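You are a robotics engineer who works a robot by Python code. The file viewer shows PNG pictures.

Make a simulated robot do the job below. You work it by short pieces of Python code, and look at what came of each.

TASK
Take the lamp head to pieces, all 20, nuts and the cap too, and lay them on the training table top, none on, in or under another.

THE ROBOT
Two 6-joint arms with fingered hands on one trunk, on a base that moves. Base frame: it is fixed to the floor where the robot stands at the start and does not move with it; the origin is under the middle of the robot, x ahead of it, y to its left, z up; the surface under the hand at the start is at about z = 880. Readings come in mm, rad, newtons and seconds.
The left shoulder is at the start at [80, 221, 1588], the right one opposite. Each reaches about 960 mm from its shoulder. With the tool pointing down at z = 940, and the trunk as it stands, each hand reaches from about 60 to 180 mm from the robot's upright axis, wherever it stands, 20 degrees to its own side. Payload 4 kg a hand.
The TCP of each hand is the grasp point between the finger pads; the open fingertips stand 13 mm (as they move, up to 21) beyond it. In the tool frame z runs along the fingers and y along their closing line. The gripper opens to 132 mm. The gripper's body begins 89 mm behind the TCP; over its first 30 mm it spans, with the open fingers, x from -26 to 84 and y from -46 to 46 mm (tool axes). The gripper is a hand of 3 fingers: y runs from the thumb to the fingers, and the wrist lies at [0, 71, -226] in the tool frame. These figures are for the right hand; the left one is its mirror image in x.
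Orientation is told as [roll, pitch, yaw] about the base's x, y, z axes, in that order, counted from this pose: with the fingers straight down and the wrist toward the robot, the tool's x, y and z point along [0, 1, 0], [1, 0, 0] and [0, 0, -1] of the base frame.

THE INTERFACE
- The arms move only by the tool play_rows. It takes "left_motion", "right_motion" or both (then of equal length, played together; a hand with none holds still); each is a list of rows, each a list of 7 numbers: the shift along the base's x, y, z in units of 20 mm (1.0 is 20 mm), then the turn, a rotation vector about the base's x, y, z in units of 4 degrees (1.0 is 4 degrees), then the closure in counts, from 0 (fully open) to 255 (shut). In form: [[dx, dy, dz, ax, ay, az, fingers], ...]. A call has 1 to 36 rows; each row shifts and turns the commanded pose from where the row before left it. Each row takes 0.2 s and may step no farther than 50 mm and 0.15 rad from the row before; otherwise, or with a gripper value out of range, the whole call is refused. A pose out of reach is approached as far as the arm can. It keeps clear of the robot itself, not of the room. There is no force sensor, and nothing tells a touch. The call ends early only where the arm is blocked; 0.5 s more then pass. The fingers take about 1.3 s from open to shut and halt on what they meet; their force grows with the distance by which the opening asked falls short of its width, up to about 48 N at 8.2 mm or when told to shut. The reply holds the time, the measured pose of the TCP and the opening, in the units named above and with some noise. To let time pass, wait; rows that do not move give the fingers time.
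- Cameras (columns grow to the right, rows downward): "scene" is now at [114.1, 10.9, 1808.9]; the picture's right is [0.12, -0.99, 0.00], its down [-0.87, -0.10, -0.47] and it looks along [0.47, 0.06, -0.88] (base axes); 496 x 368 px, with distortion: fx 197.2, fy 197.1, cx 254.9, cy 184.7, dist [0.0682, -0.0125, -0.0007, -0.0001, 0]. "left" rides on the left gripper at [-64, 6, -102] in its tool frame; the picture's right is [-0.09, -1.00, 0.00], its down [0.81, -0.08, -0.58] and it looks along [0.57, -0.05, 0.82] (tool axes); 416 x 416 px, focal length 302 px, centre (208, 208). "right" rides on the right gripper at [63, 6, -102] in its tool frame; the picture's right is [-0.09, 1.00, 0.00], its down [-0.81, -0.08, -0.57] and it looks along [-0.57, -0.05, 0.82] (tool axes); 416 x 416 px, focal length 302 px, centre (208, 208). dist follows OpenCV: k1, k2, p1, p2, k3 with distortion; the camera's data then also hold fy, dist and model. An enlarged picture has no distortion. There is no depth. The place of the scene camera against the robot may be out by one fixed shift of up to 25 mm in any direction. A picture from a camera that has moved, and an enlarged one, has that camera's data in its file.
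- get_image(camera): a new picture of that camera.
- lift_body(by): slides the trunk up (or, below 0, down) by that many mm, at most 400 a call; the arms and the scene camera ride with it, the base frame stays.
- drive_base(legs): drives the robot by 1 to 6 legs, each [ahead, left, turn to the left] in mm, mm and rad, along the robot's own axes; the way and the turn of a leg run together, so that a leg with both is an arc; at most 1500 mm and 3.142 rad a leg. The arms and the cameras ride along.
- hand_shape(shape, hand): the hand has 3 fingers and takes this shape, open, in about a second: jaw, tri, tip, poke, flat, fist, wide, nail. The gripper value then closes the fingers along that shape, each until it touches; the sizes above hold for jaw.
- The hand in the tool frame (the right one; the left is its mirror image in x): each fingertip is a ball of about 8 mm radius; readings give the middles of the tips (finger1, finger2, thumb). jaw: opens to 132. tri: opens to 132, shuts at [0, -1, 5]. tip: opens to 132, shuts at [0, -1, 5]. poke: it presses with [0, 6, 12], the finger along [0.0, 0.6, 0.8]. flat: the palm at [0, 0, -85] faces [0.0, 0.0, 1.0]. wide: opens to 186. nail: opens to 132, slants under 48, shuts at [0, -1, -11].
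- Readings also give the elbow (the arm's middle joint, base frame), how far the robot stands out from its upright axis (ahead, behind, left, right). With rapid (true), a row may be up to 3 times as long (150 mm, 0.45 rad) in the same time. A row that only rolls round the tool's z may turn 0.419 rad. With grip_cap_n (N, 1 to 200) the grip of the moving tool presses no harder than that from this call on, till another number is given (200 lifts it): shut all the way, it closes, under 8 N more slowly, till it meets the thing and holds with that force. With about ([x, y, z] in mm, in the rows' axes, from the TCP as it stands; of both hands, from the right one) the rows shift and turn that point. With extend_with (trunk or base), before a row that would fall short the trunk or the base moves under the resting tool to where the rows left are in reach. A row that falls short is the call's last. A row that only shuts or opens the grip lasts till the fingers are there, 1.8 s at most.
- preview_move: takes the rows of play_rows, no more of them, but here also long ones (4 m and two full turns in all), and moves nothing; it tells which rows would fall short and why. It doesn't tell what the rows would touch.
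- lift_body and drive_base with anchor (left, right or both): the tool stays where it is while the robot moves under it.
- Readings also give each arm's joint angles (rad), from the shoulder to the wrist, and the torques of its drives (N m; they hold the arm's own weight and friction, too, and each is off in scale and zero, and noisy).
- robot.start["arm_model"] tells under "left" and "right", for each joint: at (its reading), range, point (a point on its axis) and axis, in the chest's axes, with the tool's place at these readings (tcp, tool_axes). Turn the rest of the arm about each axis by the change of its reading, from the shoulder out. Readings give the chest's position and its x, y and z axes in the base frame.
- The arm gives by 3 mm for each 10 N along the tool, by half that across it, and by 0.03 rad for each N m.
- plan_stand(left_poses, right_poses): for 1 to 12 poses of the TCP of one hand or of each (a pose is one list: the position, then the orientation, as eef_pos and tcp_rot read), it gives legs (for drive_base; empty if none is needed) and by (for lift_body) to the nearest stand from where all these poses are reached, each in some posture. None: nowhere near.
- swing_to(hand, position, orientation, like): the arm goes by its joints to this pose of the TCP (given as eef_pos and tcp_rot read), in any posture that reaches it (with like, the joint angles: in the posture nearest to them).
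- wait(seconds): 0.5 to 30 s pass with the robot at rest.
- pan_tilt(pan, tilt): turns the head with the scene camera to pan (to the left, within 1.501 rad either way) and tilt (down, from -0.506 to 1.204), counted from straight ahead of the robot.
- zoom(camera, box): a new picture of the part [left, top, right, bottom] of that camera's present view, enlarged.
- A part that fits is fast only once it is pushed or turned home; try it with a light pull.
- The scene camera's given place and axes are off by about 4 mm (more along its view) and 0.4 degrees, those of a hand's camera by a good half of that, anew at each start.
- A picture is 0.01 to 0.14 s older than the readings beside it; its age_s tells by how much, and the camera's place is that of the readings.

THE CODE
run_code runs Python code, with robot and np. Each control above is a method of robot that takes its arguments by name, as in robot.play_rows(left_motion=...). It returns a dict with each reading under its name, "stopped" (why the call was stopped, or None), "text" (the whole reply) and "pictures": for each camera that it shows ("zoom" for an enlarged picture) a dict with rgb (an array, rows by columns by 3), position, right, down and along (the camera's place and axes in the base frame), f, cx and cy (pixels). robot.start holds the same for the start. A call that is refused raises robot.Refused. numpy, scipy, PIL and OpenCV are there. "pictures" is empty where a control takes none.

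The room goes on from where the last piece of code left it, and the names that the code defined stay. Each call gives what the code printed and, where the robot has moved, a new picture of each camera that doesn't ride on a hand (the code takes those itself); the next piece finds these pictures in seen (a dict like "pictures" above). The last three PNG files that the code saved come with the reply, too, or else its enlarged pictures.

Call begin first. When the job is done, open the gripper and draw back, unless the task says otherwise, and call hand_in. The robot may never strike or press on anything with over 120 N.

Request:
begin()

```text
The code runs in /workdir/runs/start0.
time_s: 0.0
left_eef_pos: [689.8, 443.5, 1136.9]
left_tcp_rot: [0.183, -0.466, -0.044]
left_width: 131.8
left_shape: jaw
left_fingertips: [[-12.1, 74.5, 5.2], [11.6, 74.2, 5.7], [0.4, -74.9, 4.1]]
left_joint angles: [0.311, 0.644, 0.0, 1.211, -0.239, -2.016, -0.339]
left_joint torques: [-0.09, 15.09, -1.19, 4.74, 0.08, -0.08, -0.28]
left_elbow: [321.7, 298.9, 1311.0]
right_eef_pos: [681.3, -63.3, 1136.6]
right_tcp_rot: [-0.001, 0.002, 0.0]
right_width: 132.1
right_shape: jaw
right_fingertips: [[12.6, 74.3, 4.7], [-11.6, 73.7, 4.7], [-0.2, -74.8, 4.1]]
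right_joint angles: [-0.232, 1.192, 0.0, 0.133, 0.162, -2.004, 0.248]
right_joint torques: [0.57, 20.52, 2.47, 5.11, 0.61, -0.65, 0.93]
right_elbow: [432.6, -139.7, 1483.3]
trunk travel left (down, up): [-840.0, 0.0]
robot x, y, heading: [1.2, 0.9, 0.002]
stands out: [813.0, 290.0, 468.0, 305.0]
chest position: [5.1, 1.7, 1586.8]
chest axes: [[1.0, 0.0, -0.0039], [0.0, 1.0, -0.001], [0.0039, 0.001, 1.0]]
head pan, tilt: [0.117, 1.073]
at 0 s; pictures: scene
```

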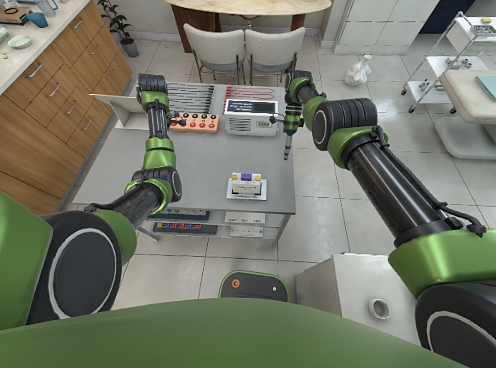

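```python
import numpy as np, cv2
from PIL import Image
print(robot.start.keys())
print(robot.start['arm_model'])
def save(p,name,s=1):
    im=Image.fromarray(p['rgb'] if isinstance(p,dict) else p)
    if s!=1: im=im.resize((int(im.width*s),int(im.height*s)),Image.LANCZOS)
    im.save(name)
r=robot.zoom(camera='scene',box=[210,155,285,215]);z1=r['pictures']['zoom'];save(z1,'a.png',2)
print({k:v for k,v in z1.items() if k!='rgb'},z1['rgb'].shape)
r=robot.zoom(camera='scene',box=[70,65,320,255]);save(r['pictures']['zoom'],'b.png',2)
l=robot.get_image(camera='left')['pictures']['left'];rr=robot.get_image(camera='right')['pictures']['right']
save(np.hstack([l['rgb'],rr['rgb']]),'c.png',1.5)
```

```text
dict_keys(['stopped', 'text', 'time_s', 'left_eef_pos', 'left_tcp_rot', 'left_width', 'left_shape', 'left_fingertips', 'left_joint angles', 'left_joint torques', 'left_elbow', 'right_eef_pos', 'right_tcp_rot', 'right_width', 'right_shape', 'right_fingertips', 'right_joint angles', 'right_joint torques', 'right_elbow', 'trunk travel left (down, up)', 'robot x, y, heading', 'stands out', 'chest position', 'chest axes', 'head pan, tilt', 'pictures', 'arm_model'])
{'left': {'at': [0.31137, 0.64403, 0.0, 1.21056, -0.23841, -2.01655, -0.33824], 'range': [[-1.8675, 1.8675], [-1.15192, 2.16421], [0.0, 0.0], [0.03491, 2.56563], [-2.86234, 2.86234], [-2.00713, 2.00713], [-3.00197, 3.00197]], 'point': [[73.4, 219.2, 104.3], [73.8, 219.3, 0.7], [138.4, 240.0, -89.0], [318.1, 297.8, -275.4], [428.2, 333.3, -280.7], [640.5, 401.6, -214.7], [625.0, 412.3, -282.1]], 'axis': [[-0.0039, -0.001, 1.0], [0.3064, -0.9519, 0.0003], [0.0, 0.0, 0.0], [0.3064, -0.9519, 0.0003], [-0.9127, -0.2939, -0.2839], [0.3616, -0.9045, -0.2262], [0.2219, -0.1522, 0.9631]], 'slides': [False, False, False, False, False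, False, False], 'tcp': [680.6, 441.7, -444.2], 'tool_axes': [[-0.0406, 0.9855, 0.165], [0.8889, -0.0398, 0.4563], [0.4562, 0.1652, -0.8744]]}, 'right': {'at': [-0.23126, 1.19258, 0.0, 0.13212, 0.16232, -2.00311, 0.24731], 'range': [[-1.8675, 1.8675], [-1.15192, 2.16421], [0.0, 0.0], [0.03491, 2.56563], [-2.86234, 2.86234], [-2.00713, 2.00713], [-3.00197, 3.00197]], 'point': [[73.4, -222.5, 103.8], [73.8, -222.4, 0.2], [175.7, -198.4, -40.9], [427.0, -139.2, -101.5], [521.6, -116.9, -164.6], [741.4, -65.1, -220.3], [696.7, -65.1, -274.2]], 'axis': [[0.0039, 0.001, -1.0], [0.2293, -0.9734, -0.0001], [0.0, 0.0, 0.0], [0.2293, -0.9734, -0.0001], [0.945, 0.2226, -0.2396], [0.1886, -0.9694, -0.157], [-0.6386, 0.0004, -0.7696]], 'slides': [False, False, False, False, False, False, False], 'tcp': [671.9, -65.0, -446.3], 'tool_axes': [[-0.0002, 1.0, 0.0007], [1.0, 0.0002, 0.0055], [0.0055, 0.0007, -1.0]]}}
{'position': array([ 114.1,   10.9, 1808.9]), 'right': array([ 1.171e-01, -9.931e-01,  5.000e-04]), 'down': array([-0.8743, -0.1033, -0.4743]), 'along': array([ 0.4711,  0.0551, -0.8804]), 'f': 1212.8, 'cx': 293.0, 'cy': 182.4, 'age_s': 0.039} (369, 496, 3)
at 0 s; pictures: a.png, b.png, c.png
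```

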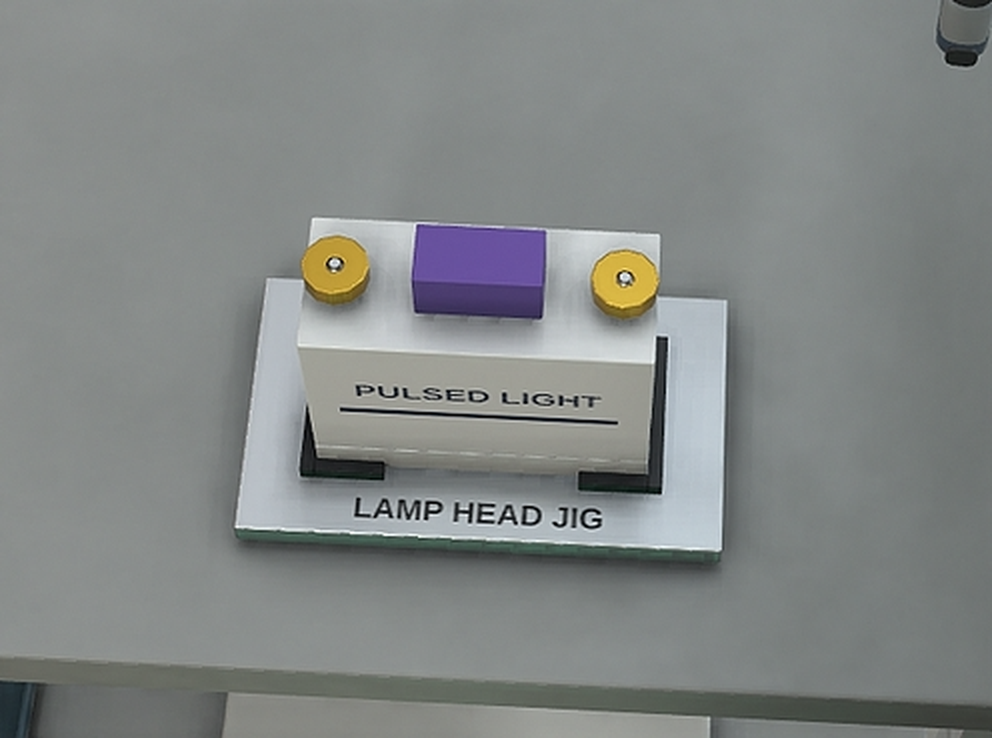

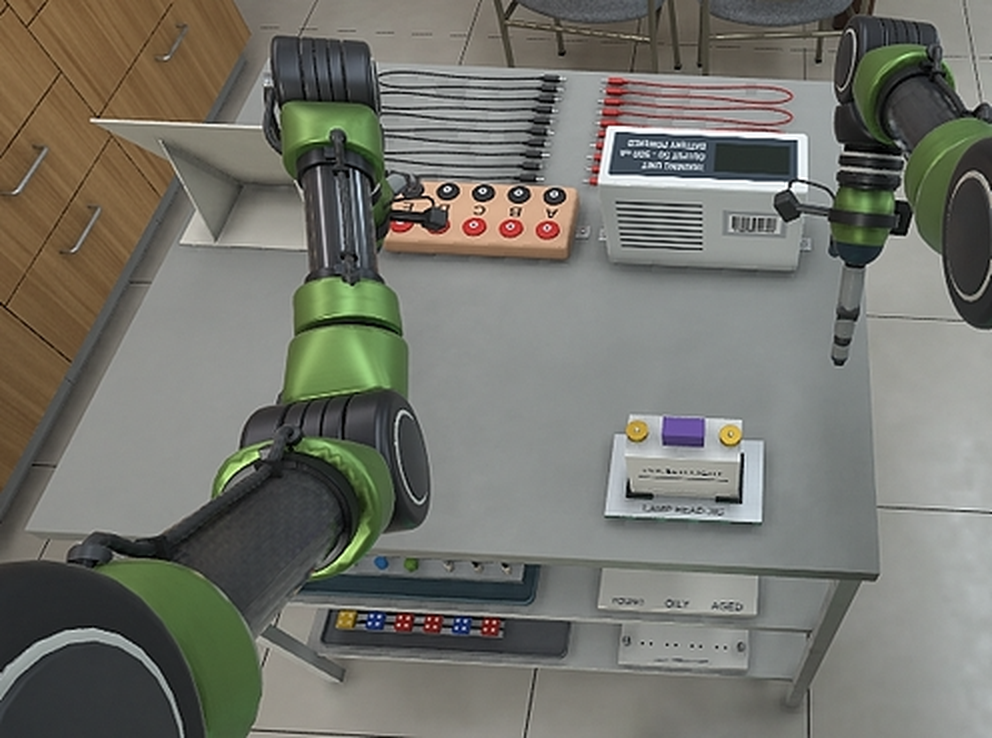

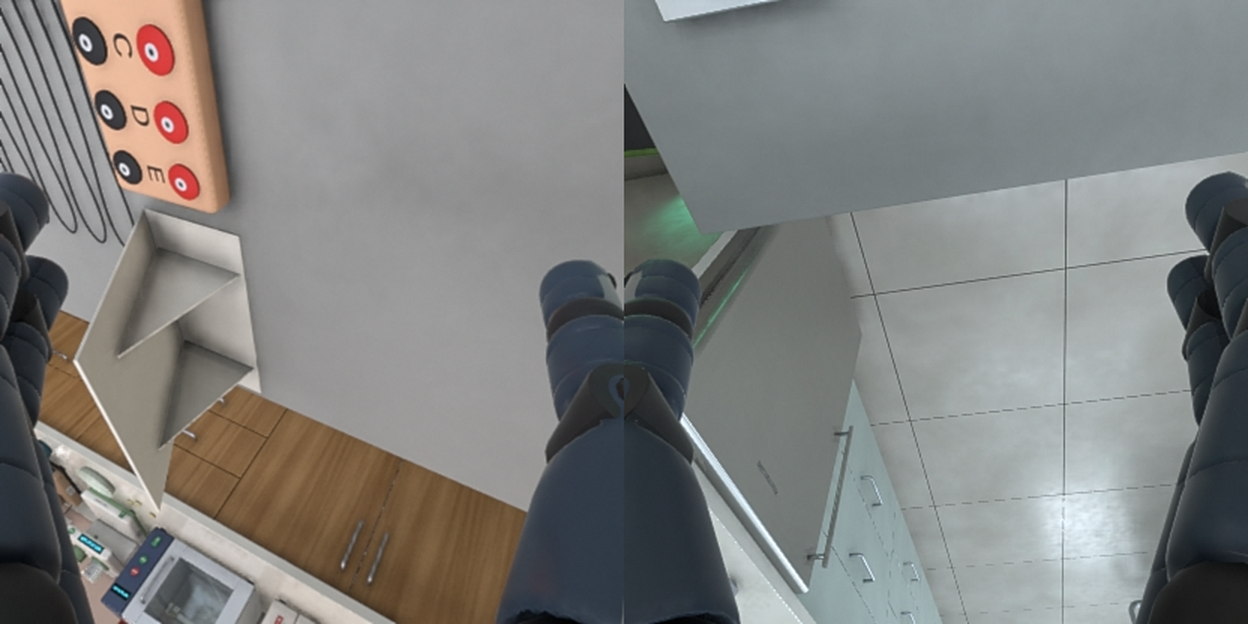

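```python
from scipy.spatial.transform import Rotation as Rot
def ray(p,u,v):
    if p.get('dist') is not None and np.any(np.array(p['dist'])!=0):
        K=np.array([[p['f'],0,p['cx']],[0,p.get('fy',p['f']),p['cy']],[0,0,1.]])
        x,y=cv2.undistortPoints(np.array([[[u,v]]],float),K,np.array(p['dist'],float))[0,0]
    else:
        x=(u-p['cx'])/p['f'];y=(v-p['cy'])/p['f']
    d=np.array(p['along'])+x*np.array(p['right'])+y*np.array(p['down'])
    return np.array(p['position'],float),d/np.linalg.norm(d)
def onz(p,u,v,z):
    o,d=ray(p,u,v);return o+d*(z-o[2])/d[2]
def proj(p,X):
    d=np.array(X,float)-p['position'];z=d@p['along']
    return np.array([p['cx']+p['f']*(d@p['right'])/z,p['cy']+p['f']*(d@p['down'])/z])
def tri(obs):
    A=np.zeros((3,3));b=np.zeros(3);rs=[]
    for p,u,v in obs:
        o,d=ray(p,u,v);M=np.eye(3)-np.outer(d,d);A+=M;b+=M@o;rs.append((o,M))
    X=np.linalg.solve(A,b)
    return X,[round(float(np.linalg.norm(M@(X-o))),1) for o,M in rs]
np.set_printoptions(precision=1,suppress=True)
for n,(u,v) in dict(jig_nl=(235,528),jig_nr=(722,550),jig_fl=(266,279),jig_fr=(728,300)).items(): print(n,onz(z1,u/2,v/2,888))
for n,(u,v) in dict(e1=(0,655),e2=(990,705)).items(): print(n,onz(z1,u/2,v/2,880))
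zb=r['pictures']['zoom']
for n,(u,v) in dict(nl=(28,531),nr=(878,572),fr=(858,85),box=(610,265),box2=(798,270),or1=(570,260),st=(180,245)).items(): print(n,onz(zb,u/2,v/2,880))
for z in (950,970,990): print(z,onz(z1,335/2,263/2,z),onz(z1,625/2,278/2,z), onz(z1,298/2,346/2,z-15))
print(onz(z1,316/2,456/2,890))
print(robot.start['pictures']['scene'].keys())
```

```text
jig_nl [513.1 204.5 888. ]
jig_nr [526.9   2.4 888. ]
jig_fl [632.9 213.2 888. ]
jig_fr [646.1  10.6 888. ]
e1 [449.3 291.  880. ]
e2 [ 475.1 -111.5  880. ]
nl [406.6 938.3 880. ]
nr [ 478.9 -148.7  880. ]
fr [1415.   -93.2  880. ]
box [937.6 276.8 880. ]
box2 [961.9 -15.1 880. ]
or1 [940.4 340.8 880. ]
st [898.6 960.7 880. ]
950 [608.8 172.8 950. ] [615.7  53.5 950. ] [576.5 184.1 935. ]
970 [597.3 169.  970. ] [604.   52.5 970. ] [566.  180.2 955. ]
990 [585.8 165.3 990. ] [592.4  51.5 990. ] [555.4 176.2 975. ]
[549.  176.4 890. ]
dict_keys(['position', 'right', 'down', 'along', 'f', 'cx', 'cy', 'fy', 'dist', 'model', 'age_s', 'rgb'])
at 0 s; pictures: none, as the robot has not moved
```

```python
from scipy.optimize import least_squares
R0=np.array([[0,1,0],[1,0,0],[0,0,-1.]]).T
def Rm(rpy): return Rot.from_euler('xyz',rpy).as_matrix()@R0
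def rpy(R): return Rot.from_matrix(R@R0.T).as_euler('xyz')
AM=robot.start['arm_model']
def rv(a,t):
    K=np.array([[0,-a[2],a[1]],[a[2],0,-a[0]],[-a[1],a[0],0]]);return np.eye(3)+np.sin(t)*K+(1-np.cos(t))*K@K
def fk(h,q,pts=False):
    m=AM[h];R=np.eye(3);t=np.zeros(3);P=[]
    for i in range(7):
        a=np.array(m['axis'][i]);p=np.array(m['point'][i])
        P.append(R@p+t)
        if i==2: continue
        Ri=rv(a/np.linalg.norm(a),q[i]-m['at'][i]);t=R@(p-Ri@p)+t;R=R@Ri
    if pts: return P
    return R@np.array(m['tcp'])+t,R@np.array(m['tool_axes']).T
idx=[0,1,3,4,5,6]
def ik(h,p,R,q0,chest):
    rg=np.array(AM[h]['range'])[idx]
    def f(x):
        q=np.zeros(7);q[idx]=x;pp,RR=fk(h,q)
        return np.r_[(pp+chest-p)/200,Rot.from_matrix(RR@R.T).as_rotvec()]
    s=least_squares(f,np.clip(np.array(q0)[idx],rg[:,0]+1e-3,rg[:,1]-1e-3),bounds=(rg[:,0],rg[:,1]),max_nfev=60)
    q=np.zeros(7);q[idx]=s.x;return q,np.linalg.norm(s.fun)
S=robot.start
print(fk('right',S['right_joint angles']), fk('left',S['left_joint angles'])[1], Rm(S['left_tcp_rot']))
np.set_printoptions(precision=2,suppress=True)
import time
t=time.time()
for dz in (-150,-300,-400):
  print('dz',dz)
  for yaw in range(-180,180,30):
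    sols=[]
    for q4,q5,q6 in [(0,-1.5,0),(0,-1,2.5),(0,-1,-2.5),(2,1,0),(-2,1,0)]:
        q,e=ik('right',np.array([595,110,970.]),Rm([0,0,np.radians(yaw)]),[-0.3,0.8,0,0.8,q4,q5,q6],np.array([5,2,1587+dz]))
        if e<0.003 and not any(np.abs(q-s).max()<0.05 for s in sols): sols.append(q)
    print(yaw,*sols)
print(time.time()-t)
```

```text
(array([ 671.6,  -64.7, -446.4]), array([[-0.,  1.,  0.],
       [ 1.,  0., -0.],
       [-0.,  0., -1.]])) [[-0.   0.9  0.5]
 [ 1.  -0.   0.2]
 [ 0.2  0.5 -0.9]] [[-0.   0.9  0.4]
 [ 1.  -0.   0.2]
 [ 0.2  0.4 -0.9]]
dz -150
-180 [-0.64  0.51  0.    1.36 -0.41 -1.31 -2.51] [-0.64  0.51  0.    1.36  2.73  1.31  0.63]
-150
-120 [-0.51  0.5   0.    1.38  0.35 -1.28  2.61] [-0.51  0.5   0.    1.38 -2.79  1.28 -0.53]
-90 [-0.47  0.58  0.    1.25  0.61 -1.49  2.09] [-0.47  0.58  0.    1.25 -2.53  1.49 -1.05]
-60 [-0.45  0.69  0.    1.04  0.71 -1.75  1.63] [-0.45  0.69  0.    1.04 -2.43  1.75 -1.51]
-30 [-0.47  0.84  0.    0.78  0.63 -1.97  1.14] [-0.47  0.84  0.    0.78 -2.52  1.97 -2.  ]
0
30
60 [-0.62  1.21  0.    0.04 -0.28 -1.89 -0.43]
90 [-0.66  0.86  0.    0.73 -0.59 -2.   -1.05] [-0.66  0.86  0.    0.73  2.55  2.    2.09]
120 [-0.68  0.72  0.    1.   -0.71 -1.79 -1.55] [-0.68  0.72  0.    1.    2.44  1.79  1.59]
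150 [-0.68  0.6   0.    1.22 -0.64 -1.53 -2.01] [-0.68  0.6   0.    1.22  2.5   1.53  1.13]
dz -300
-180 [-0.64  0.66  0.    1.57 -0.39 -1.63 -2.65] [-0.64  0.66  0.    1.57  2.75  1.63  0.49]
-150
-120 [-0.51  0.65  0.    1.58  0.34 -1.61  2.73] [-0.51  0.65  0.    1.58 -2.81  1.61 -0.41]
-90 [-0.47  0.72  0.    1.46  0.63 -1.77  2.3 ] [-0.47  0.72  0.    1.46 -2.51  1.77 -0.84]
-60 [-0.45  0.81  0.    1.28  0.79 -2.01  1.88] [-0.45  0.81  0.    1.28 -2.36  2.01 -1.26]
-30
0
30
60
90
120
150 [-0.68  0.73  0.    1.43 -0.66 -1.81 -2.22] [-0.68  0.73  0.    1.43  2.48  1.81  0.92]
dz -400
-180 [-0.64  0.82  0.    1.6  -0.4  -1.81 -2.73] [-0.64  0.83  0.    1.6   2.74  1.82  0.41]
-150
-120 [-0.51  0.82  0.    1.61  0.35 -1.8   2.8 ] [-0.51  0.82  0.    1.61 -2.8   1.8  -0.35]
-90 [-0.47  0.87  0.    1.49  0.66 -1.93  2.42] [-0.47  0.87  0.    1.49 -2.48  1.93 -0.73]
-60
-30
0
30
60
90
120
150 [-0.68  0.89  0.    1.47 -0.7  -1.96 -2.35] [-0.68  0.89  0.    1.47  2.44  1.96  0.79]
14.288899660110474
at 0 s; pictures: none, as the robot has not moved
```

```python
ST=dict(robot.start)
G={'left':0,'right':0}
def upd(r):
    global ST
    for k,v in r.items():
        if k not in('pictures','text'): ST[k]=v
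    return r
def pose(h): return np.array(ST[h+'_eef_pos'],float),Rm(ST[h+'_tcp_rot'])
def D(yaw,pitch=0,roll=0): return Rm(np.radians([roll,pitch,yaw]))
def rows_to(p0,Ra,p1,Rb,g,step=30,rstep=0.12,n=None):
    dp=np.array(p1,float)-p0;w=Rot.from_matrix(Rb@Ra.T).as_rotvec()
    if n is None: n=max(1,int(np.ceil(max(np.linalg.norm(dp)/step,np.linalg.norm(w)/rstep))))
    return [list(map(float,np.r_[dp/n/20,np.degrees(w)/n/4,g])) for _ in range(n)]
def play(h,rows,**kw):
    for i in range(0,len(rows),36):
        r=upd(robot.play_rows(**{h+'_motion':rows[i:i+36]},**kw))
        G[h]=rows[i:i+36][-1][6]
        if r['stopped']: print('STOPPED',r['stopped']);break
    return r
def show(h):
    print(h,np.array(ST[h+'_eef_pos']),np.degrees(ST[h+'_tcp_rot']),'w',ST[h+'_width'],'q',np.array(ST[h+'_joint angles']),'chest z',ST['chest position'][2])
def move(h,p=None,R=None,g=None,step=30,rstep=0.12,v=True,**kw):
    p0,Ra=pose(h)
    if p is None:p=p0
    if R is None:R=Ra
    if g is None:g=G[h]
    r=play(h,rows_to(p0,Ra,p,R,g,step,rstep),**kw)
    if v: show(h)
    return r
def prev(h,p,R):
    p0,Ra=pose(h)
    print(robot.preview_move(**{h+'_motion':rows_to(p0,Ra,p,R,G[h])})['text'])
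def img(c): return robot.get_image(camera=c)['pictures'][c]
def zoom(c,box): return robot.zoom(camera=c,box=[int(round(b)) for b in box])['pictures']['zoom']
for ch in ([5,2,1587],[105,2,1587],[105,150,1587],[105,150,1520]):
  print('chest',ch)
  for yaw in range(-120,181,30):
    sols=[]
    for q4,q5,q6 in [(0,-1.5,-np.radians(yaw)*0.9)]:
        q,e=ik('right',np.array([595,110,980.]),Rm([0,0,np.radians(yaw)]),[-0.3,0.8,0,0.8,q4,q5,q6],np.array(ch))
        if e<0.003 : sols.append(q)
    print(yaw,*sols)
print(onz(robot.start['pictures']['scene'],255,270,300))
prev('right',[600,200,1120],D(0))
```

```text
chest [5, 2, 1587]
-120 [-0.51  0.5   0.    0.97  0.44 -0.89  2.43]
-90 [-0.47  0.61  0.    0.78  0.69 -1.14  1.82]
-60
-30
0
30
60
90
120
150 [-0.68  0.64  0.    0.73 -0.7  -1.18 -1.73]
180 [-0.64  0.51  0.    0.94 -0.5  -0.93 -2.31]
chest [105, 2, 1587]
-120 [-0.62  0.23  0.    1.38  0.33 -0.98  2.62]
-90 [-0.56  0.3   0.    1.28  0.62 -1.23  2.02]
-60 [-0.54  0.41  0.    1.11  0.7  -1.53  1.55]
-30 [-0.55  0.54  0.    0.9   0.62 -1.78  1.1 ]
0 [-0.6   0.67  0.    0.68  0.4  -1.93  0.63]
30 [-0.65  0.75  0.    0.52  0.09 -1.97  0.14]
60 [-0.72  0.72  0.    0.57 -0.23 -1.96 -0.35]
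90 [-0.77  0.61  0.    0.77 -0.5  -1.88 -0.84]
120 [-0.8   0.48  0.    1.   -0.67 -1.68 -1.3 ]
150 [-0.8   0.36  0.    1.19 -0.68 -1.4  -1.75]
180 [-0.76  0.26  0.    1.33 -0.52 -1.11 -2.26]
chest [105, 150, 1587]
-120 [-0.31  0.04  0.    1.61  0.49 -1.15  2.32]
-90 [-0.26  0.13  0.    1.51  0.68 -1.46  1.82]
-60 [-0.26  0.23  0.    1.37  0.69 -1.77  1.39]
-30
0
30
60
90 [-0.55  0.29  0.    1.29 -0.62 -1.92 -1.14]
120 [-0.57  0.19  0.    1.43 -0.7  -1.64 -1.57]
150 [-0.55  0.09  0.    1.55 -0.62 -1.32 -2.01]
180 [-0.49  0.02  0.    1.64 -0.35 -1.05 -2.57]
chest [105, 150, 1520]
-120 [-0.31  0.06  0.    1.79  0.46 -1.32  2.41]
-90 [-0.26  0.14  0.    1.69  0.67 -1.61  1.94]
-60 [-0.26  0.24  0.    1.56  0.72 -1.91  1.52]
-30
0
30
60
90
120 [-0.57  0.19  0.    1.62 -0.72 -1.79 -1.69]
150 [-0.55  0.1   0.    1.74 -0.6  -1.48 -2.12]
180 [-0.49  0.03  0.    1.82 -0.32 -1.23 -2.64]
[249.15  25.35 300.  ]
right hand would fall short: row 5, 6, 7, 8, 9, 10 (row 5: joint 5 at its end (1 is at the shoulder); short by 30.0 mm and 0.0 rad; no clear posture reaches the last pose from here; it does with the base 600.0 mm ahead and 0.0 to the left; it does with the tool turned by [0.367, -0.367, 0.0] rad about the base axes; with extend_with the robot looks for a place from which the rows are in reach)
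right fingertips at the last pose, as now bent (base frame): [[669.0, 210.0, 1116.0], [669.0, 186.0, 1116.0], [520.0, 198.0, 1117.0]]
at 0 s; pictures: scene
```

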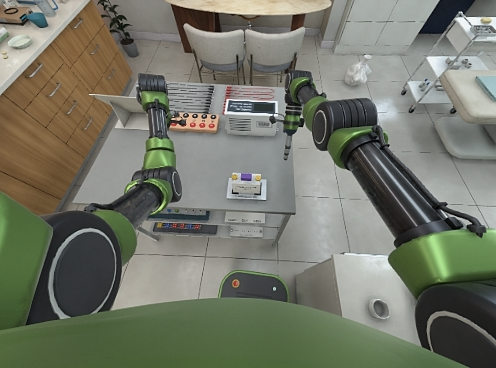

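```python
r=upd(robot.drive_base(legs=[[90,0,0]]));print(r['stopped'],ST['robot x, y, heading'],ST['stands out'])
def chest(): return np.array(ST['chest position'],float)
q,e=ik('right',np.array([600,40,1110.]),D(184),[-0.6,0.3,0,1.3,-0.4,-1.2,-2.4],chest());print(q,e)
r=upd(robot.swing_to(hand='right',position=[600,40,1110],orientation=list(map(float,rpy(D(184)))),like=list(map(float,q))));print(r['stopped']);show('right')
p1=img('right');save(p1,'a.png',2)
```

```text
None [91.5, -1.2, 0.003] [811.0, 290.0, 468.0, 305.0]
[-0.62  0.21  0.    1.78 -0.35 -1.39 -2.64] 5.982974506574373e-10
None
right [ 600.    40.  1110.2] [  -0.17   -0.11 -175.84] w 132.1 q [-0.62  0.2   0.    1.8  -0.34 -1.39 -2.64] chest z 1588.5
at 7 s; pictures: scene, a.png
```

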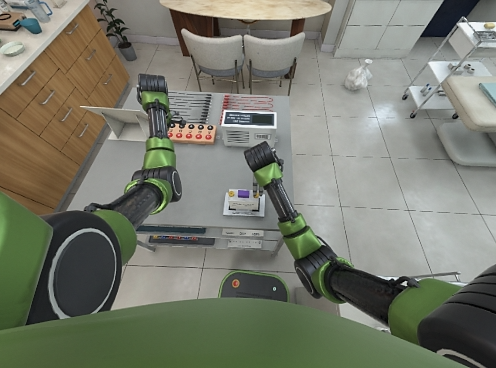

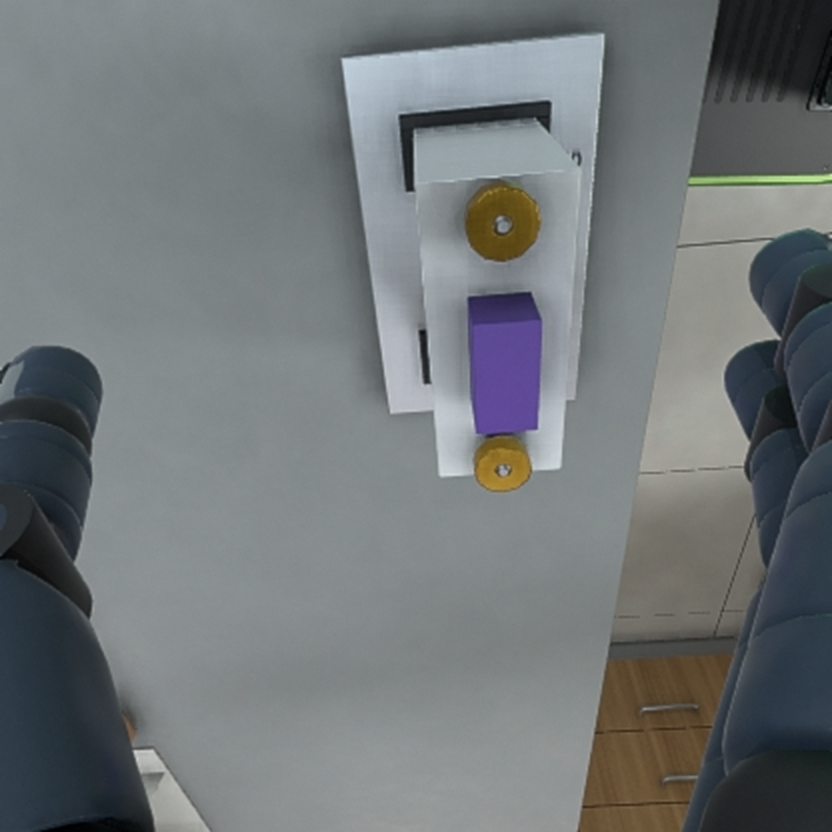

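```python
move('right',[600,130,1110],D(184));p2=img('right');save(p2,'a.png',2)
move('right',[530,110,1080],D(94));p3=img('right');save(p3,'b.png',2)
```

```text
right [ 599.4  129.5 1108.7] [   0.23    0.06 -176.3 ] w 132.1 q [-0.77  0.35  0.    1.59 -0.44 -1.39 -2.48] chest z 1588.3
right [ 549.2  116.4 1087.4] [ -0.34   0.23 117.8 ] w 132.1 q [-0.86  0.41  0.    1.43 -0.73 -2.01 -1.46] chest z 1588.3
at 11 s; pictures: scene, a.png, b.png
```

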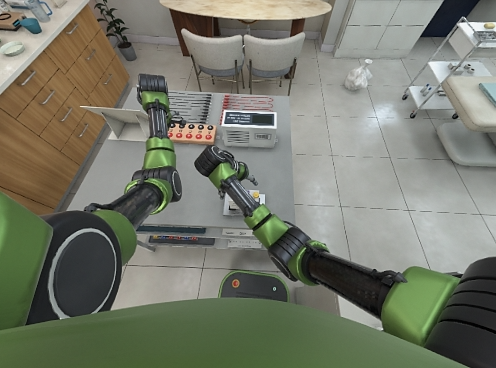

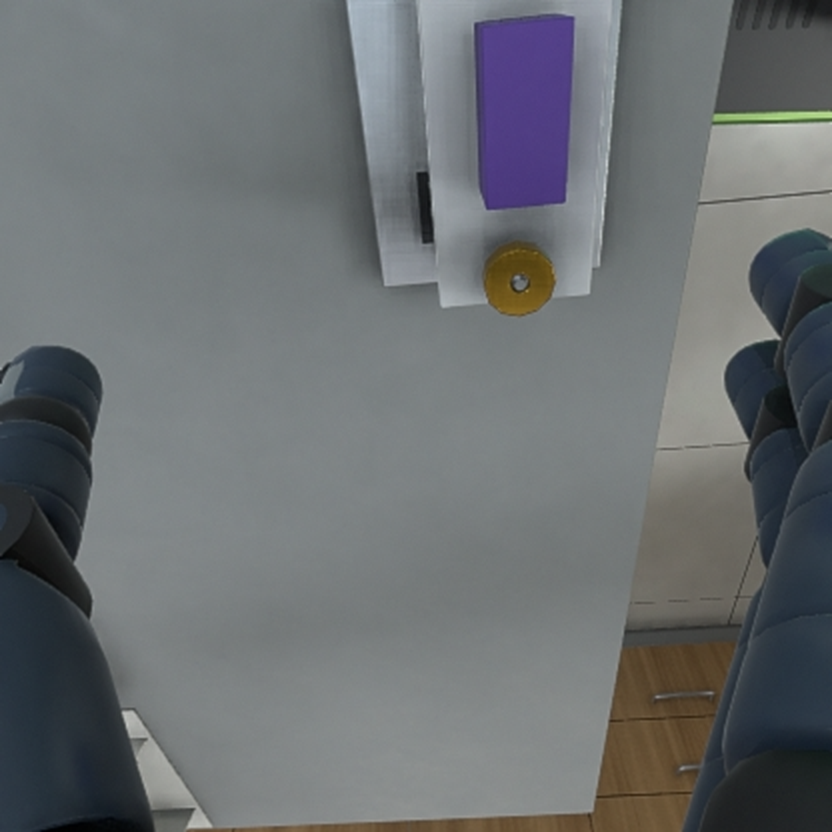

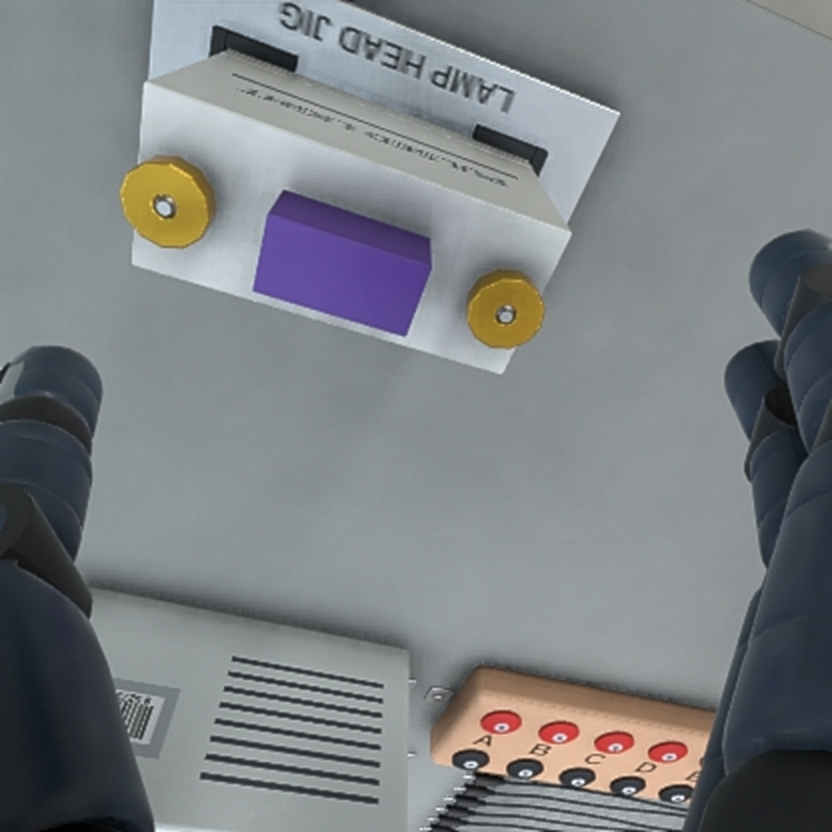

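```python
def T(*o): return tri([(p,u/2-0.25,v/2-0.25) for p,u,v in o])
print('studR',T((p1,503,224),(p3,164,207)))
print('studL',T((p1,503,470),(p2,520,283),(p3,506,315)))
print('cap top far L',T((p1,476,433),(p2,486,209),(p3,405,336)))
print('cap top near L',T((p1,537,429),(p2,565,202),(p3,431,267)))
print('cap top far R',T((p1,472,325),(p2,482,22),(p3,253,290)))
print('cap top near R',T((p1,541,320),(p2,574,16),(p3,269,215)))
print('cap bot near R',T((p1,531,293),(p3,284,190)))
print('cover far L',T((p1,439,477),(p2,441,307),(p3,502,374)))
print('cover near L',T((p1,561,468),(p2,590,294),(p3,571,232)))
print('cover near R',T((p1,579,168),(p3,146,81)))
print('cover far R',T((p1,417,182),(p3,132,263)))
print('jig far L',T((p1,390,413),(p2,384,286)))
print('jig near L',T((p1,575,399),(p2,600,266),(p3,620,113)))
print('scene', tri([(z1,335/2,263/2),(p3,253,157.3)]))
def play(h,rows,**kw):
    for i in range(0,len(rows),36):
        r=upd(robot.play_rows(**{h+'_motion':rows[i:i+36]},**kw))
        G[h]=rows[i:i+36][-1][6]
        ex=[l for l in r['text'].split('\n') if ('short' in l or 'block' in l or 'stop' in l)]
        if ex: print('!!',ex)
        if r['stopped'] or ex: print('STOPPED',r['stopped']);break
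    return r
r=move('right',[570,110,1090],D(150));print(r['text'])
```

```text
studR (array([ 568.94,   42.31, 1001.73]), [0.9, 0.9])
studL (array([ 561.45,  154.68, 1001.31]), [1.5, 1.1, 0.8])
cap top far L (array([ 576.11,  123.85, 1013.6 ]), [1.6, 1.1, 0.9])
cap top near L (array([ 551.08,  122.21, 1014.1 ]), [1.5, 1.1, 0.8])
cap top far R (array([ 579.26,   73.86, 1014.31]), [1.9, 2.0, 1.3])
cap top near R (array([ 554.4 ,   72.76, 1014.59]), [1.5, 1.6, 0.9])
cap bot near R (array([554.23,  73.71, 989.44]), [1.1, 1.1])
cover far L (array([590.18, 169.84, 987.39]), [1.9, 1.1, 1.1])
cover near L (array([531.09, 165.24, 988.27]), [1.4, 0.9, 0.8])
cover near R (array([540.61,  27.62, 986.23]), [1.1, 1.1])
cover far R (array([598.86,  31.14, 987.26]), [0.9, 0.9])
jig far L (array([619.28, 197.93, 893.73]), [0.4, 0.4])
jig near L (array([497.17, 195.05, 883.6 ]), [1.8, 1.4, 0.9])
scene (array([ 553.09,  150.29, 1035.6 ]), [8.0, 8.0])
right [ 570.5  111.1 1091.4] [  0.46  -0.06 150.17] w 132.1 q [-0.83  0.34  0.    1.55 -0.68 -1.68 -1.95] chest z 1587.6
time_s: 12.2
left_eef_pos: [777.7, 445.1, 1136.9]
left_tcp_rot: [0.183, -0.466, -0.044]
left_width: 131.8
left_shape: jaw
left_fingertips: [[-12.1, 74.5, 5.2], [11.6, 74.2, 5.7], [0.4, -74.9, 4.1]]
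left_joint angles: [0.311, 0.646, 0.0, 1.204, -0.237, -2.014, -0.337]
left_joint torques: [-0.27, 14.66, -1.31, 4.76, 0.1, -0.04, -0.24]
left_elbow: [412.8, 298.1, 1310.8]
right_eef_pos: [570.5, 111.1, 1091.4]
right_tcp_rot: [0.008, -0.001, 2.621]
right_width: 132.1
right_shape: jaw
right_fingertips: [[12.6, 74.3, 4.7], [-11.6, 73.7, 4.7], [-0.2, -74.8, 4.1]]
right_joint angles: [-0.827, 0.34, 0.0, 1.548, -0.682, -1.681, -1.95]
right_joint torques: [1.07, 12.04, 2.59, 6.77, -0.05, 0.17, 0.97]
right_elbow: [280.6, -99.5, 1245.7]
right joints allow a turn about the tool's z of: [0.524, -1.047]
trunk travel left (down, up): [-840.0, 0.0]
robot x, y, heading: [91.5, -1.2, 0.003]
stands out: [769.0, 290.0, 468.0, 320.0]
chest position: [93.3, 2.7, 1587.6]
chest axes: [[1.0, 0.0, -0.0028], [0.0, 1.0, -0.0012], [0.0028, 0.0012, 1.0]]
head pan, tilt: [0.117, 1.073]
at 12 s; pictures: scene
```

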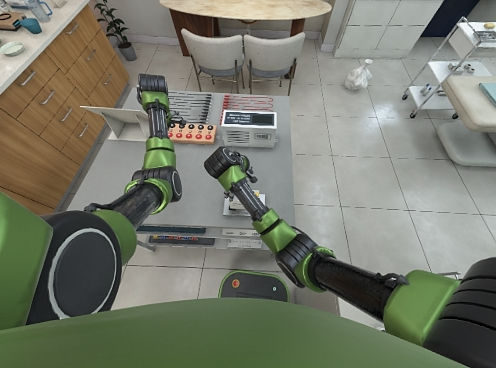

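```python
def zat(c,X,half=35,p=None):
    if p is None: p=img(c)
    u,v=proj(p,X)
    W=p['rgb'].shape[1];H=p['rgb'].shape[0]
    u=np.clip(u,half,W-half);v=np.clip(v,half,H-half)
    return zoom(c,[u-half,v-half,u+half,v+half])
move('right',[565,10,1060],D(184))
p=img('right');save(p,'a.png',2)
za=zat('right',[569,42,1000],40,p);zb=zat('right',[561,155,1000],40,p)
save(np.hstack([za['rgb'],zb['rgb']]),'b.png',1.5)
print({k:v for k,v in za.items() if k!='rgb'})
for i in range(4):
    pp=img('right');print(pp['position'],pp['along']*1000)
```

```text
right [ 564.4    6.7 1057.3] [  -0.17   -0.06 -176.36] w 132.1 q [-0.6   0.04  0.    1.84 -0.35 -1.27 -2.6 ] chest z 1588.1
{'position': array([ 562.6,  -57.5, 1159.2]), 'right': array([-1.  ,  0.03, -0.  ]), 'down': array([0.02, 0.82, 0.58]), 'along': array([ 0.02,  0.58, -0.82]), 'f': 1569.7, 'cx': 239.2, 'cy': 296.4, 'age_s': 0.039}
[ 562.6  -57.5 1159.2] [  16.9  578.1 -815.8]
[ 562.6  -57.5 1159.2] [  16.9  578.1 -815.8]
[ 562.6  -57.5 1159.2] [  16.9  578.1 -815.8]
[ 562.6  -57.5 1159.2] [  16.9  578.1 -815.8]
at 14 s; pictures: scene, a.png, b.png
```

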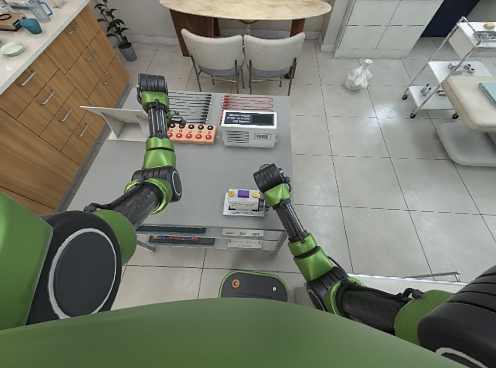

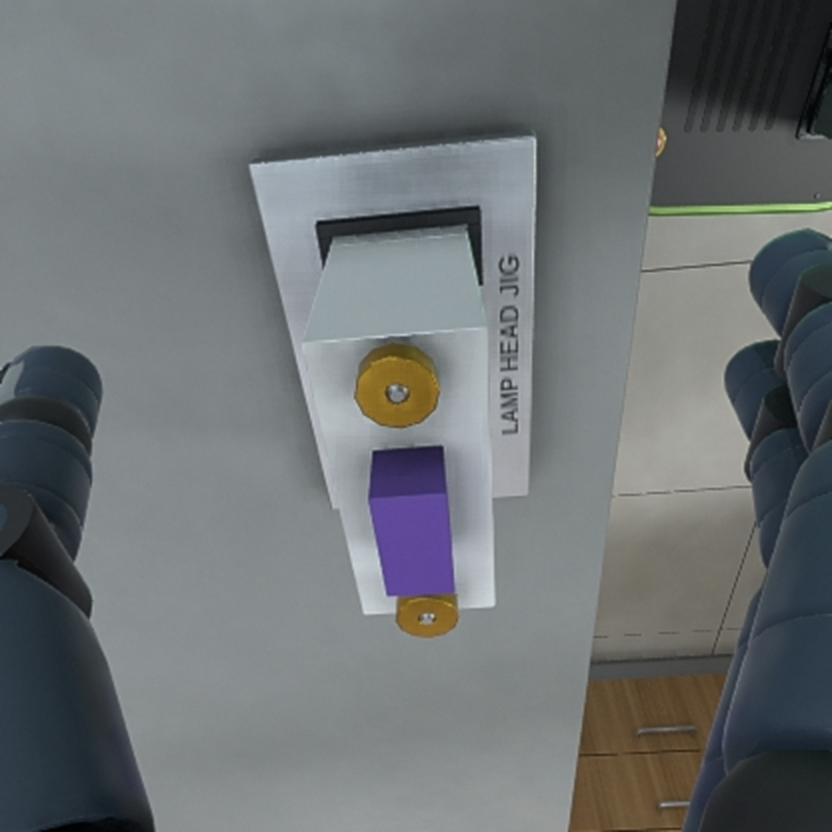

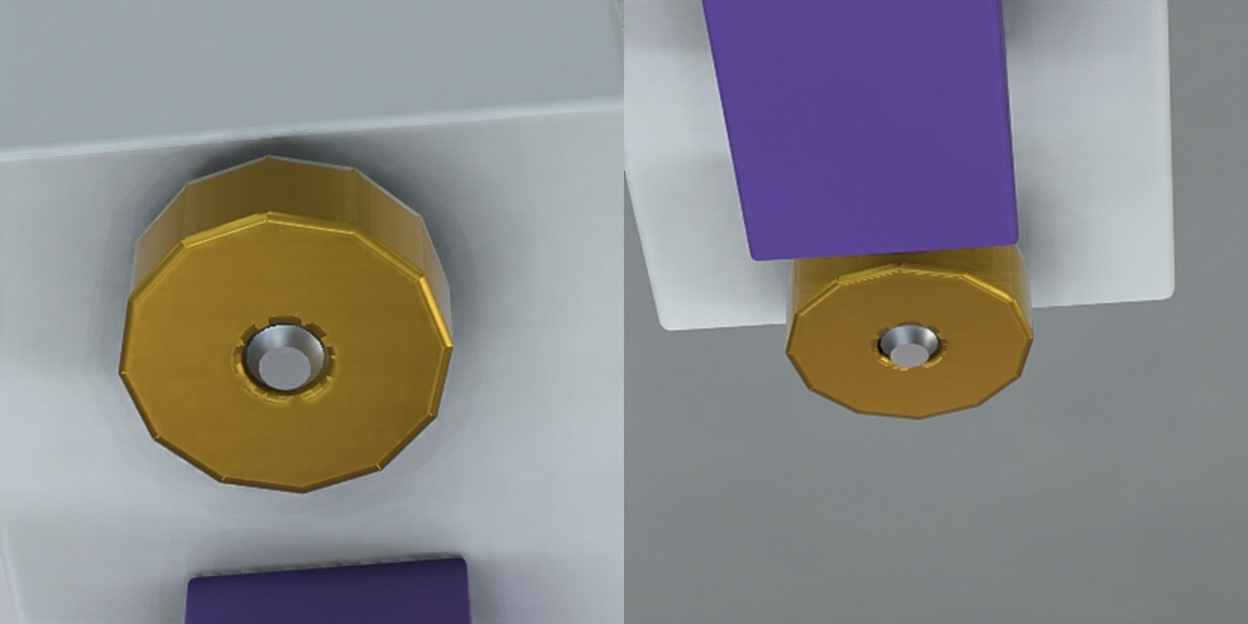

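```python
C={h:pose(h) for h in('left','right')}
def resync(h): C[h]=pose(h)
def move(h,p=None,R=None,g=None,step=30,rstep=0.12,v=True,n=None,**kw):
    p0,Ra=C[h]
    if p is None:p=p0
    if R is None:R=Ra
    if g is None:g=G[h]
    p=np.array(p,float)
    r=play(h,rows_to(p0,Ra,p,R,g,step,rstep,n),**kw)
    C[h]=(p,R)
    pm,Rr=pose(h);e=pm-p;er=np.degrees(Rot.from_matrix(Rr@R.T).as_rotvec())
    if r['stopped'] or np.linalg.norm(e)>8 or np.linalg.norm(er)>4: print('*** off target',e,er,r['stopped']);resync(h)
    if v: print(h,'at',pm,'err',e,er,'w',ST[h+'_width'],'q',np.array(ST[h+'_joint angles']))
    return r
views=[]
OBJ=dict(nR=[569,42,995],nL=[561.5,155,995],cap=[565,98,1003])
def grab(h):
    p=img(h);d=dict(p=p,pose=pose(h))
    for k,X in OBJ.items():
        u,v=proj(p,X);dist=np.linalg.norm(np.array(X)-p['position']);half=max(35,302*(42 if k=='cap' else 24)/dist)
        if 15<u<400 and 15<v<400: d[k]=zat(h,X,half,p)
    return d
for P,R in [([565,10,1080],D(184)),([565,50,1075],D(200)),([530,50,1080],D(160)),([520,70,1080],D(135)),([560,90,1100],D(140,-15,0)),([565,110,1090],D(184,0,-20)),([565,0,1090],D(184,0,15)),([610,40,1090],D(184,-15,0)),([520,40,1090],D(184,15,0)),([565,40,1160],D(184))]:
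    q,e=ik('right',np.array(P,float),R,ST['right_joint angles'],chest())
    if e>0.002: print('skip',P);continue
    move('right',P,R);views.append(grab('right'))
save(np.vstack([np.hstack([v['p']['rgb'] for v in views[:4]]),np.hstack([v['p']['rgb'] for v in views[4:8]])]),'a.png')
```

```text
right at [ 565.5   12.  1080.8] err [0.5 2.  0.8] [0.17 0.01 0.16] w 132.1 q [-0.61  0.07  0.    1.88 -0.34 -1.33 -2.63]
right at [ 564.7   52.2 1077.4] err [-0.3  2.2  2.4] [-0.09  0.09  0.26] w 132.1 q [-0.65  0.1   0.    1.83 -0.2  -1.25 -2.85]
right at [ 529.1   50.8 1080.1] err [-0.9  0.8  0.1] [ 0.23 -0.21  0.26] w 132.1 q [-0.79  0.11  0.    1.83 -0.62 -1.58 -2.13]
right at [ 518.9   70.5 1080.5] err [-1.1  0.5  0.5] [ 0.16 -0.32 -0.01] w 132.1 q [-0.85  0.21  0.    1.7  -0.74 -1.87 -1.74]
right at [ 558.    90.2 1101. ] err [-2.   0.2  1. ] [0.12 0.14 0.32] w 132.1 q [-0.69  0.34  0.    1.61 -0.44 -1.83 -1.9 ]
right at [ 564.7  110.8 1090.2] err [-0.3  0.8  0.2] [-0.16 -0.24  0.04] w 132.1 q [-0.65  0.11  0.    1.82 -0.15 -1.17 -2.43]
right at [ 565.4    1.9 1091.6] err [0.4 1.9 1.6] [-0.07 -0.    0.16] w 132.1 q [-0.71  0.13  0.    1.81 -0.58 -1.46 -2.68]
right at [ 609.3   42.1 1089.3] err [-0.7  2.1 -0.7] [ 0.15  0.25 -0.06] w 132.1 q [-0.55  0.35  0.    1.56 -0.19 -1.52 -2.69]
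right at [ 519.7   42.9 1090.3] err [-0.3  2.9  0.3] [ 0.   -0.01  0.45] w 132.1 q [-0.85 -0.1   0.    2.01 -0.66 -1.2  -2.36]
right at [ 564.7   41.2 1160.6] err [-0.3  1.2  0.6] [-0.07  0.22  0.27] w 132.1 q [-0.67  0.19  0.    1.98 -0.37 -1.56 -2.66]
at 28 s; pictures: scene, a.png
```

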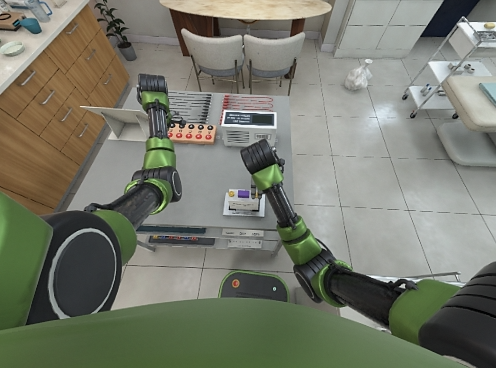

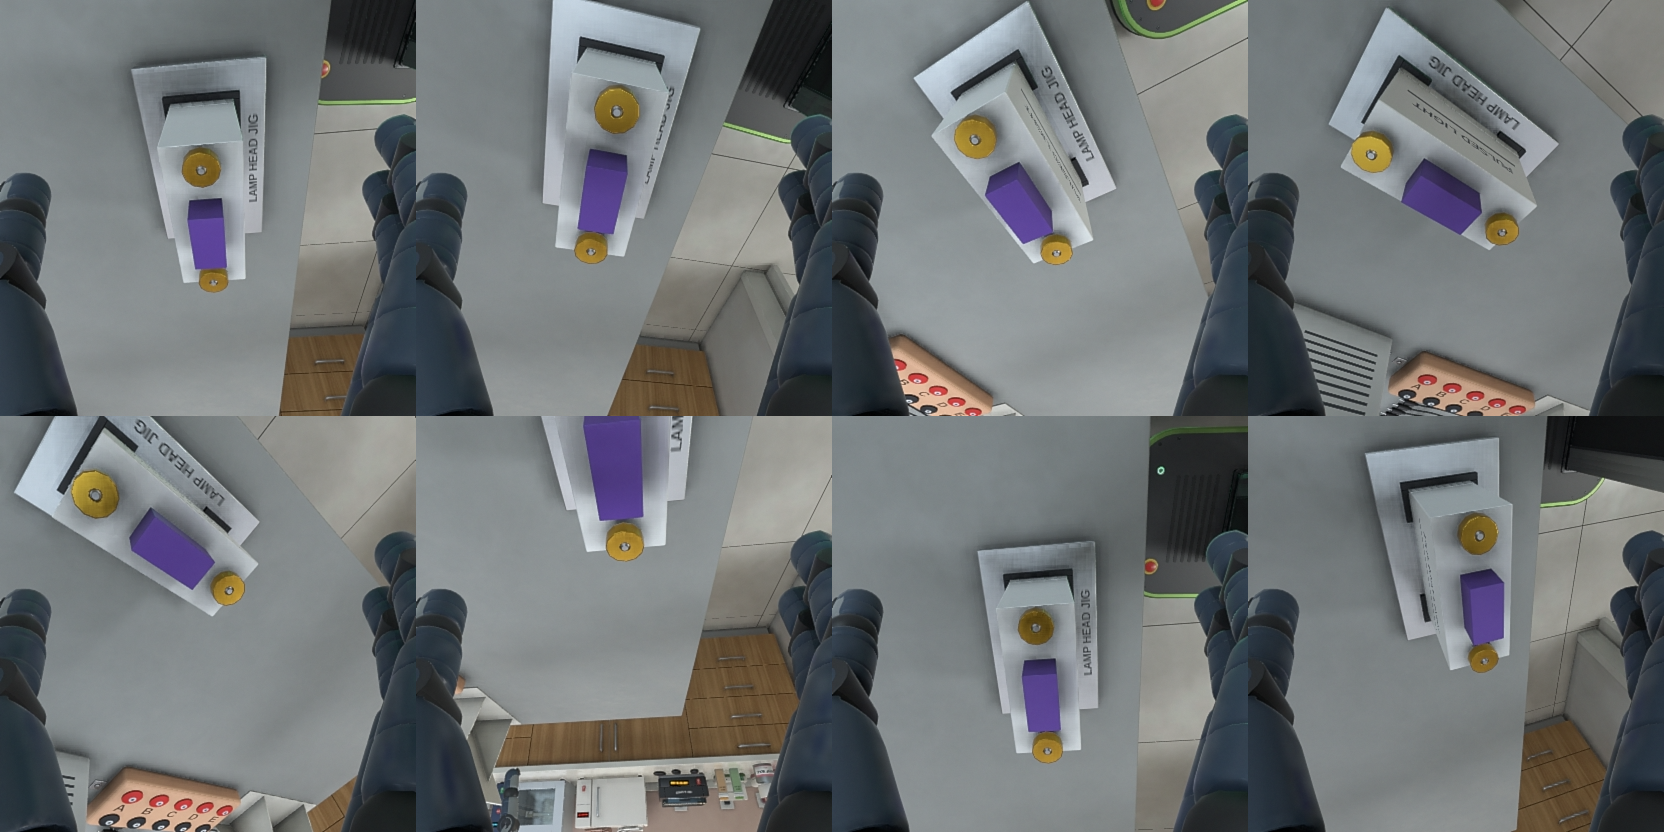

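```python
def camR(p): 
    M=np.array([p['right'],p['down'],p['along']],float).T
    U,_,Vt=np.linalg.svd(M);return U@Vt
for v in views:
    P,R=v['pose'];print(R.T@(v['p']['position']-P), np.degrees(Rot.from_matrix(R.T@camR(v['p'])).as_rotvec()))
def mask(p,kind):
    hsv=cv2.cvtColor(p['rgb'],cv2.COLOR_RGB2HSV)
    if kind=='cap': m=(hsv[...,0]>115)&(hsv[...,0]<145)&(hsv[...,1]>70)
    else: m=(hsv[...,0]>12)&(hsv[...,0]<32)&(hsv[...,1]>110)
    return cv2.morphologyEx(m.astype(np.uint8),cv2.MORPH_OPEN,np.ones((3,3)))
TH=np.radians(np.arange(0,360,15));DIRS=np.c_[np.cos(TH),np.sin(TH)]
def supports(p,k,X):
    m=mask(p,k);n,lab,st,cen=cv2.connectedComponentsWithStats(m)
    c=proj(p,X);i=min([i for i in range(1,n) if st[i,4]>1500],key=lambda i:np.linalg.norm(cen[i]-c))
    x,y,w,h,_=st[i]
    if x<2 or y<2 or x+w>m.shape[1]-2 or y+h>m.shape[0]-2: return None
    pts=np.argwhere(lab==i)[:,::-1]+0.5
    return (pts@DIRS.T).max(0)+0.4
obs=[]
for j,v in enumerate(views):
    for k in OBJ:
        if k in v:
            s=supports(v[k],k,OBJ[k])
            if s is not None: obs.append((j,k,v[k],s))
print(len(obs))
def corr(p,c):
    R=camR(p);q=dict(p);q['position']=p['position']+R@c[:3];R2=R@Rot.from_rotvec(np.radians(c[3:6])).as_matrix()
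    q['right'],q['down'],q['along']=R2.T;return q
def projs(p,X):
    d=np.array(X,float)-p['position'];z=d@p['along']
    return np.c_[p['cx']+p['f']*(d@p['right'])/z,p['cy']+p['f']*(d@p['down'])/z]
def boxv(x,y,zt,yaw,W,L,H):
    a=np.radians(yaw);ex=np.array([np.cos(a),np.sin(a),0]);ey=np.array([-np.sin(a),np.cos(a),0])
    return np.array([np.array([x,y,zt-k*H])+i*W/2*ex+j*L/2*ey for i in(-1,1) for j in(-1,1) for k in(0,1)])
def cylv(x,y,zt,r,H,ph=0,n=12):
    a=np.radians(ph)+np.arange(n)*2*np.pi/n
    return np.array([[x+r*np.cos(t),y+r*np.sin(t),zt-k*H] for t in a for k in(0,1)])
def res(x):
    V=dict(cap=boxv(*x[6:13]),nR=cylv(x[13],x[14],x[17],x[18],x[19],x[20]),nL=cylv(x[15],x[16],x[17],x[18],x[19],x[21]))
    out=[]
    for j,k,p,s in obs:
        q=corr(p,x[:6]);d=np.linalg.norm(np.array(OBJ[k])-p['position'])
        out.append(((projs(q,V[k])@DIRS.T).max(0)-s)*d/p['f'])
    return np.r_[np.concatenate(out),x[:3]/2.5*1.0,x[3:6]/0.25*1.0]
x0=np.r_[np.zeros(6),565,98,1014,3.8,25,50,25,569,42,561.5,155,1000,13,12,5,5]
s=least_squares(res,x0,loss='soft_l1',f_scale=0.4);print(s.x,np.std(s.fun))
rr=s.fun[:-6].reshape(-1,24)
for (j,k,_,_),e in zip(obs,rr): print(j,k,e@DIRS/12,round(e.std(),2))
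```

```text
[  63.26    4.12 -102.09] [-26.64 -29.06  92.08]
[  64.02    5.78 -100.62] [-26.56 -29.21  92.02]
[  62.04    5.93 -101.92] [-26.55 -29.11  92.09]
[  62.67    7.77 -103.59] [-26.66 -29.09  91.89]
[  63.13    5.53 -101.8 ] [-26.47 -29.12  92.02]
[  62.1     4.08 -102.34] [-26.64 -28.99  92.07]
[  63.77    5.43 -103.38] [-26.64 -29.11  92.06]
[  63.88    6.77 -103.34] [-26.39 -28.98  91.85]
[  62.7     5.48 -103.35] [-26.62 -29.14  92.06]
[  63.92    6.59 -103.21] [-26.62 -29.11  91.92]
28
[   0.72   -1.59    4.57   -1.04    0.09   -0.17  566.14  101.21 1018.47
    4.03   24.2    48.05   23.92  569.85   46.85  562.52  156.08 1007.43
   12.42    9.29    1.98    2.5 ] 0.6690919951056236
0 nR [1.29 0.88] 1.14
0 nL [ 1.29 -0.2 ] 1.07
0 cap [1.31 0.31] 0.95
1 nR [-0.38 -0.47] 0.61
1 nL [-0.37  0.21] 0.33
1 cap [-0.25  0.17] 0.25
2 nR [-0.53 -0.08] 0.5
2 nL [0.1  0.51] 0.41
2 cap [-0.29  0.03] 0.22
3 nR [-0.73 -0.4 ] 0.67
3 nL [-0.44 -0.26] 0.43
3 cap [-0.71 -0.57] 0.65
4 nR [ 0.38 -0.1 ] 0.43
4 nL [1.06 0.51] 0.87
4 cap [0.43 0.17] 0.35
5 nL [ 0.37 -1.55] 1.14
6 nR [ 0.51 -0.05] 0.51
6 nL [ 0.27 -0.72] 0.57
6 cap [ 0.42 -0.54] 0.49
7 nR [-0.37  0.85] 0.74
7 nL [-0.47  1.06] 0.85
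7 cap [-0.35  0.7 ] 0.57
8 nR [-0.03 -0.43] 0.42
8 nL [-0.04 -0.6 ] 0.45
8 cap [ 0.01 -0.8 ] 0.58
9 nR [-0.11  0.15] 0.41
9 nL [-0.32  0.33] 0.39
9 cap [-0.14  0.34] 0.27
at 28 s; pictures: none, as the robot has not moved
```

```python
A=[];B=[]
for i in range(8):
    r=upd(robot.wait(seconds=0.5));p=img('right')
    A.append(np.r_[r['right_eef_pos'],np.degrees(r['right_tcp_rot'])]);B.append(np.r_[p['position'],p['along']*57.3])
print(np.array(A));print(np.array(B));print(np.std(A,0),np.std(B,0))
rr=robot.get_image(camera='right');print(rr.keys());print(rr['text'])
```

```text
[[ 565.2    41.7  1160.6     0.06   -0.11 -175.73]
 [ 564.6    41.3  1160.6     0.06   -0.11 -175.73]
 [ 564.7    41.4  1160.7     0.06   -0.11 -175.73]
 [ 564.8    41.4  1160.6     0.06   -0.11 -175.73]
 [ 564.7    41.4  1160.7     0.06   -0.11 -175.73]
 [ 564.7    41.4  1160.7     0.06   -0.11 -175.73]
 [ 564.7    41.4  1160.7     0.06   -0.11 -175.73]
 [ 564.7    41.4  1160.7     0.06   -0.11 -175.73]]
[[ 563.3   -21.6  1263.6     0.45   32.98  -46.86]
 [ 563.4   -21.9  1263.9     0.52   32.95  -46.88]
 [ 563.5   -21.9  1264.      0.52   32.95  -46.87]
 [ 563.6   -21.9  1263.9     0.52   32.95  -46.88]
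 [ 563.6   -21.9  1264.      0.52   32.95  -46.88]
 [ 563.6   -21.9  1264.      0.52   32.95  -46.88]
 [ 563.6   -21.9  1264.      0.52   32.95  -46.88]
 [ 563.6   -21.9  1264.      0.52   32.95  -46.88]]
[0.17 0.11 0.05 0.   0.   0.  ] [0.11 0.1  0.13 0.02 0.01 0.01]
dict_keys(['stopped', 'text', 'taken', 'pictures'])
taken
at 32 s; pictures: scene
```

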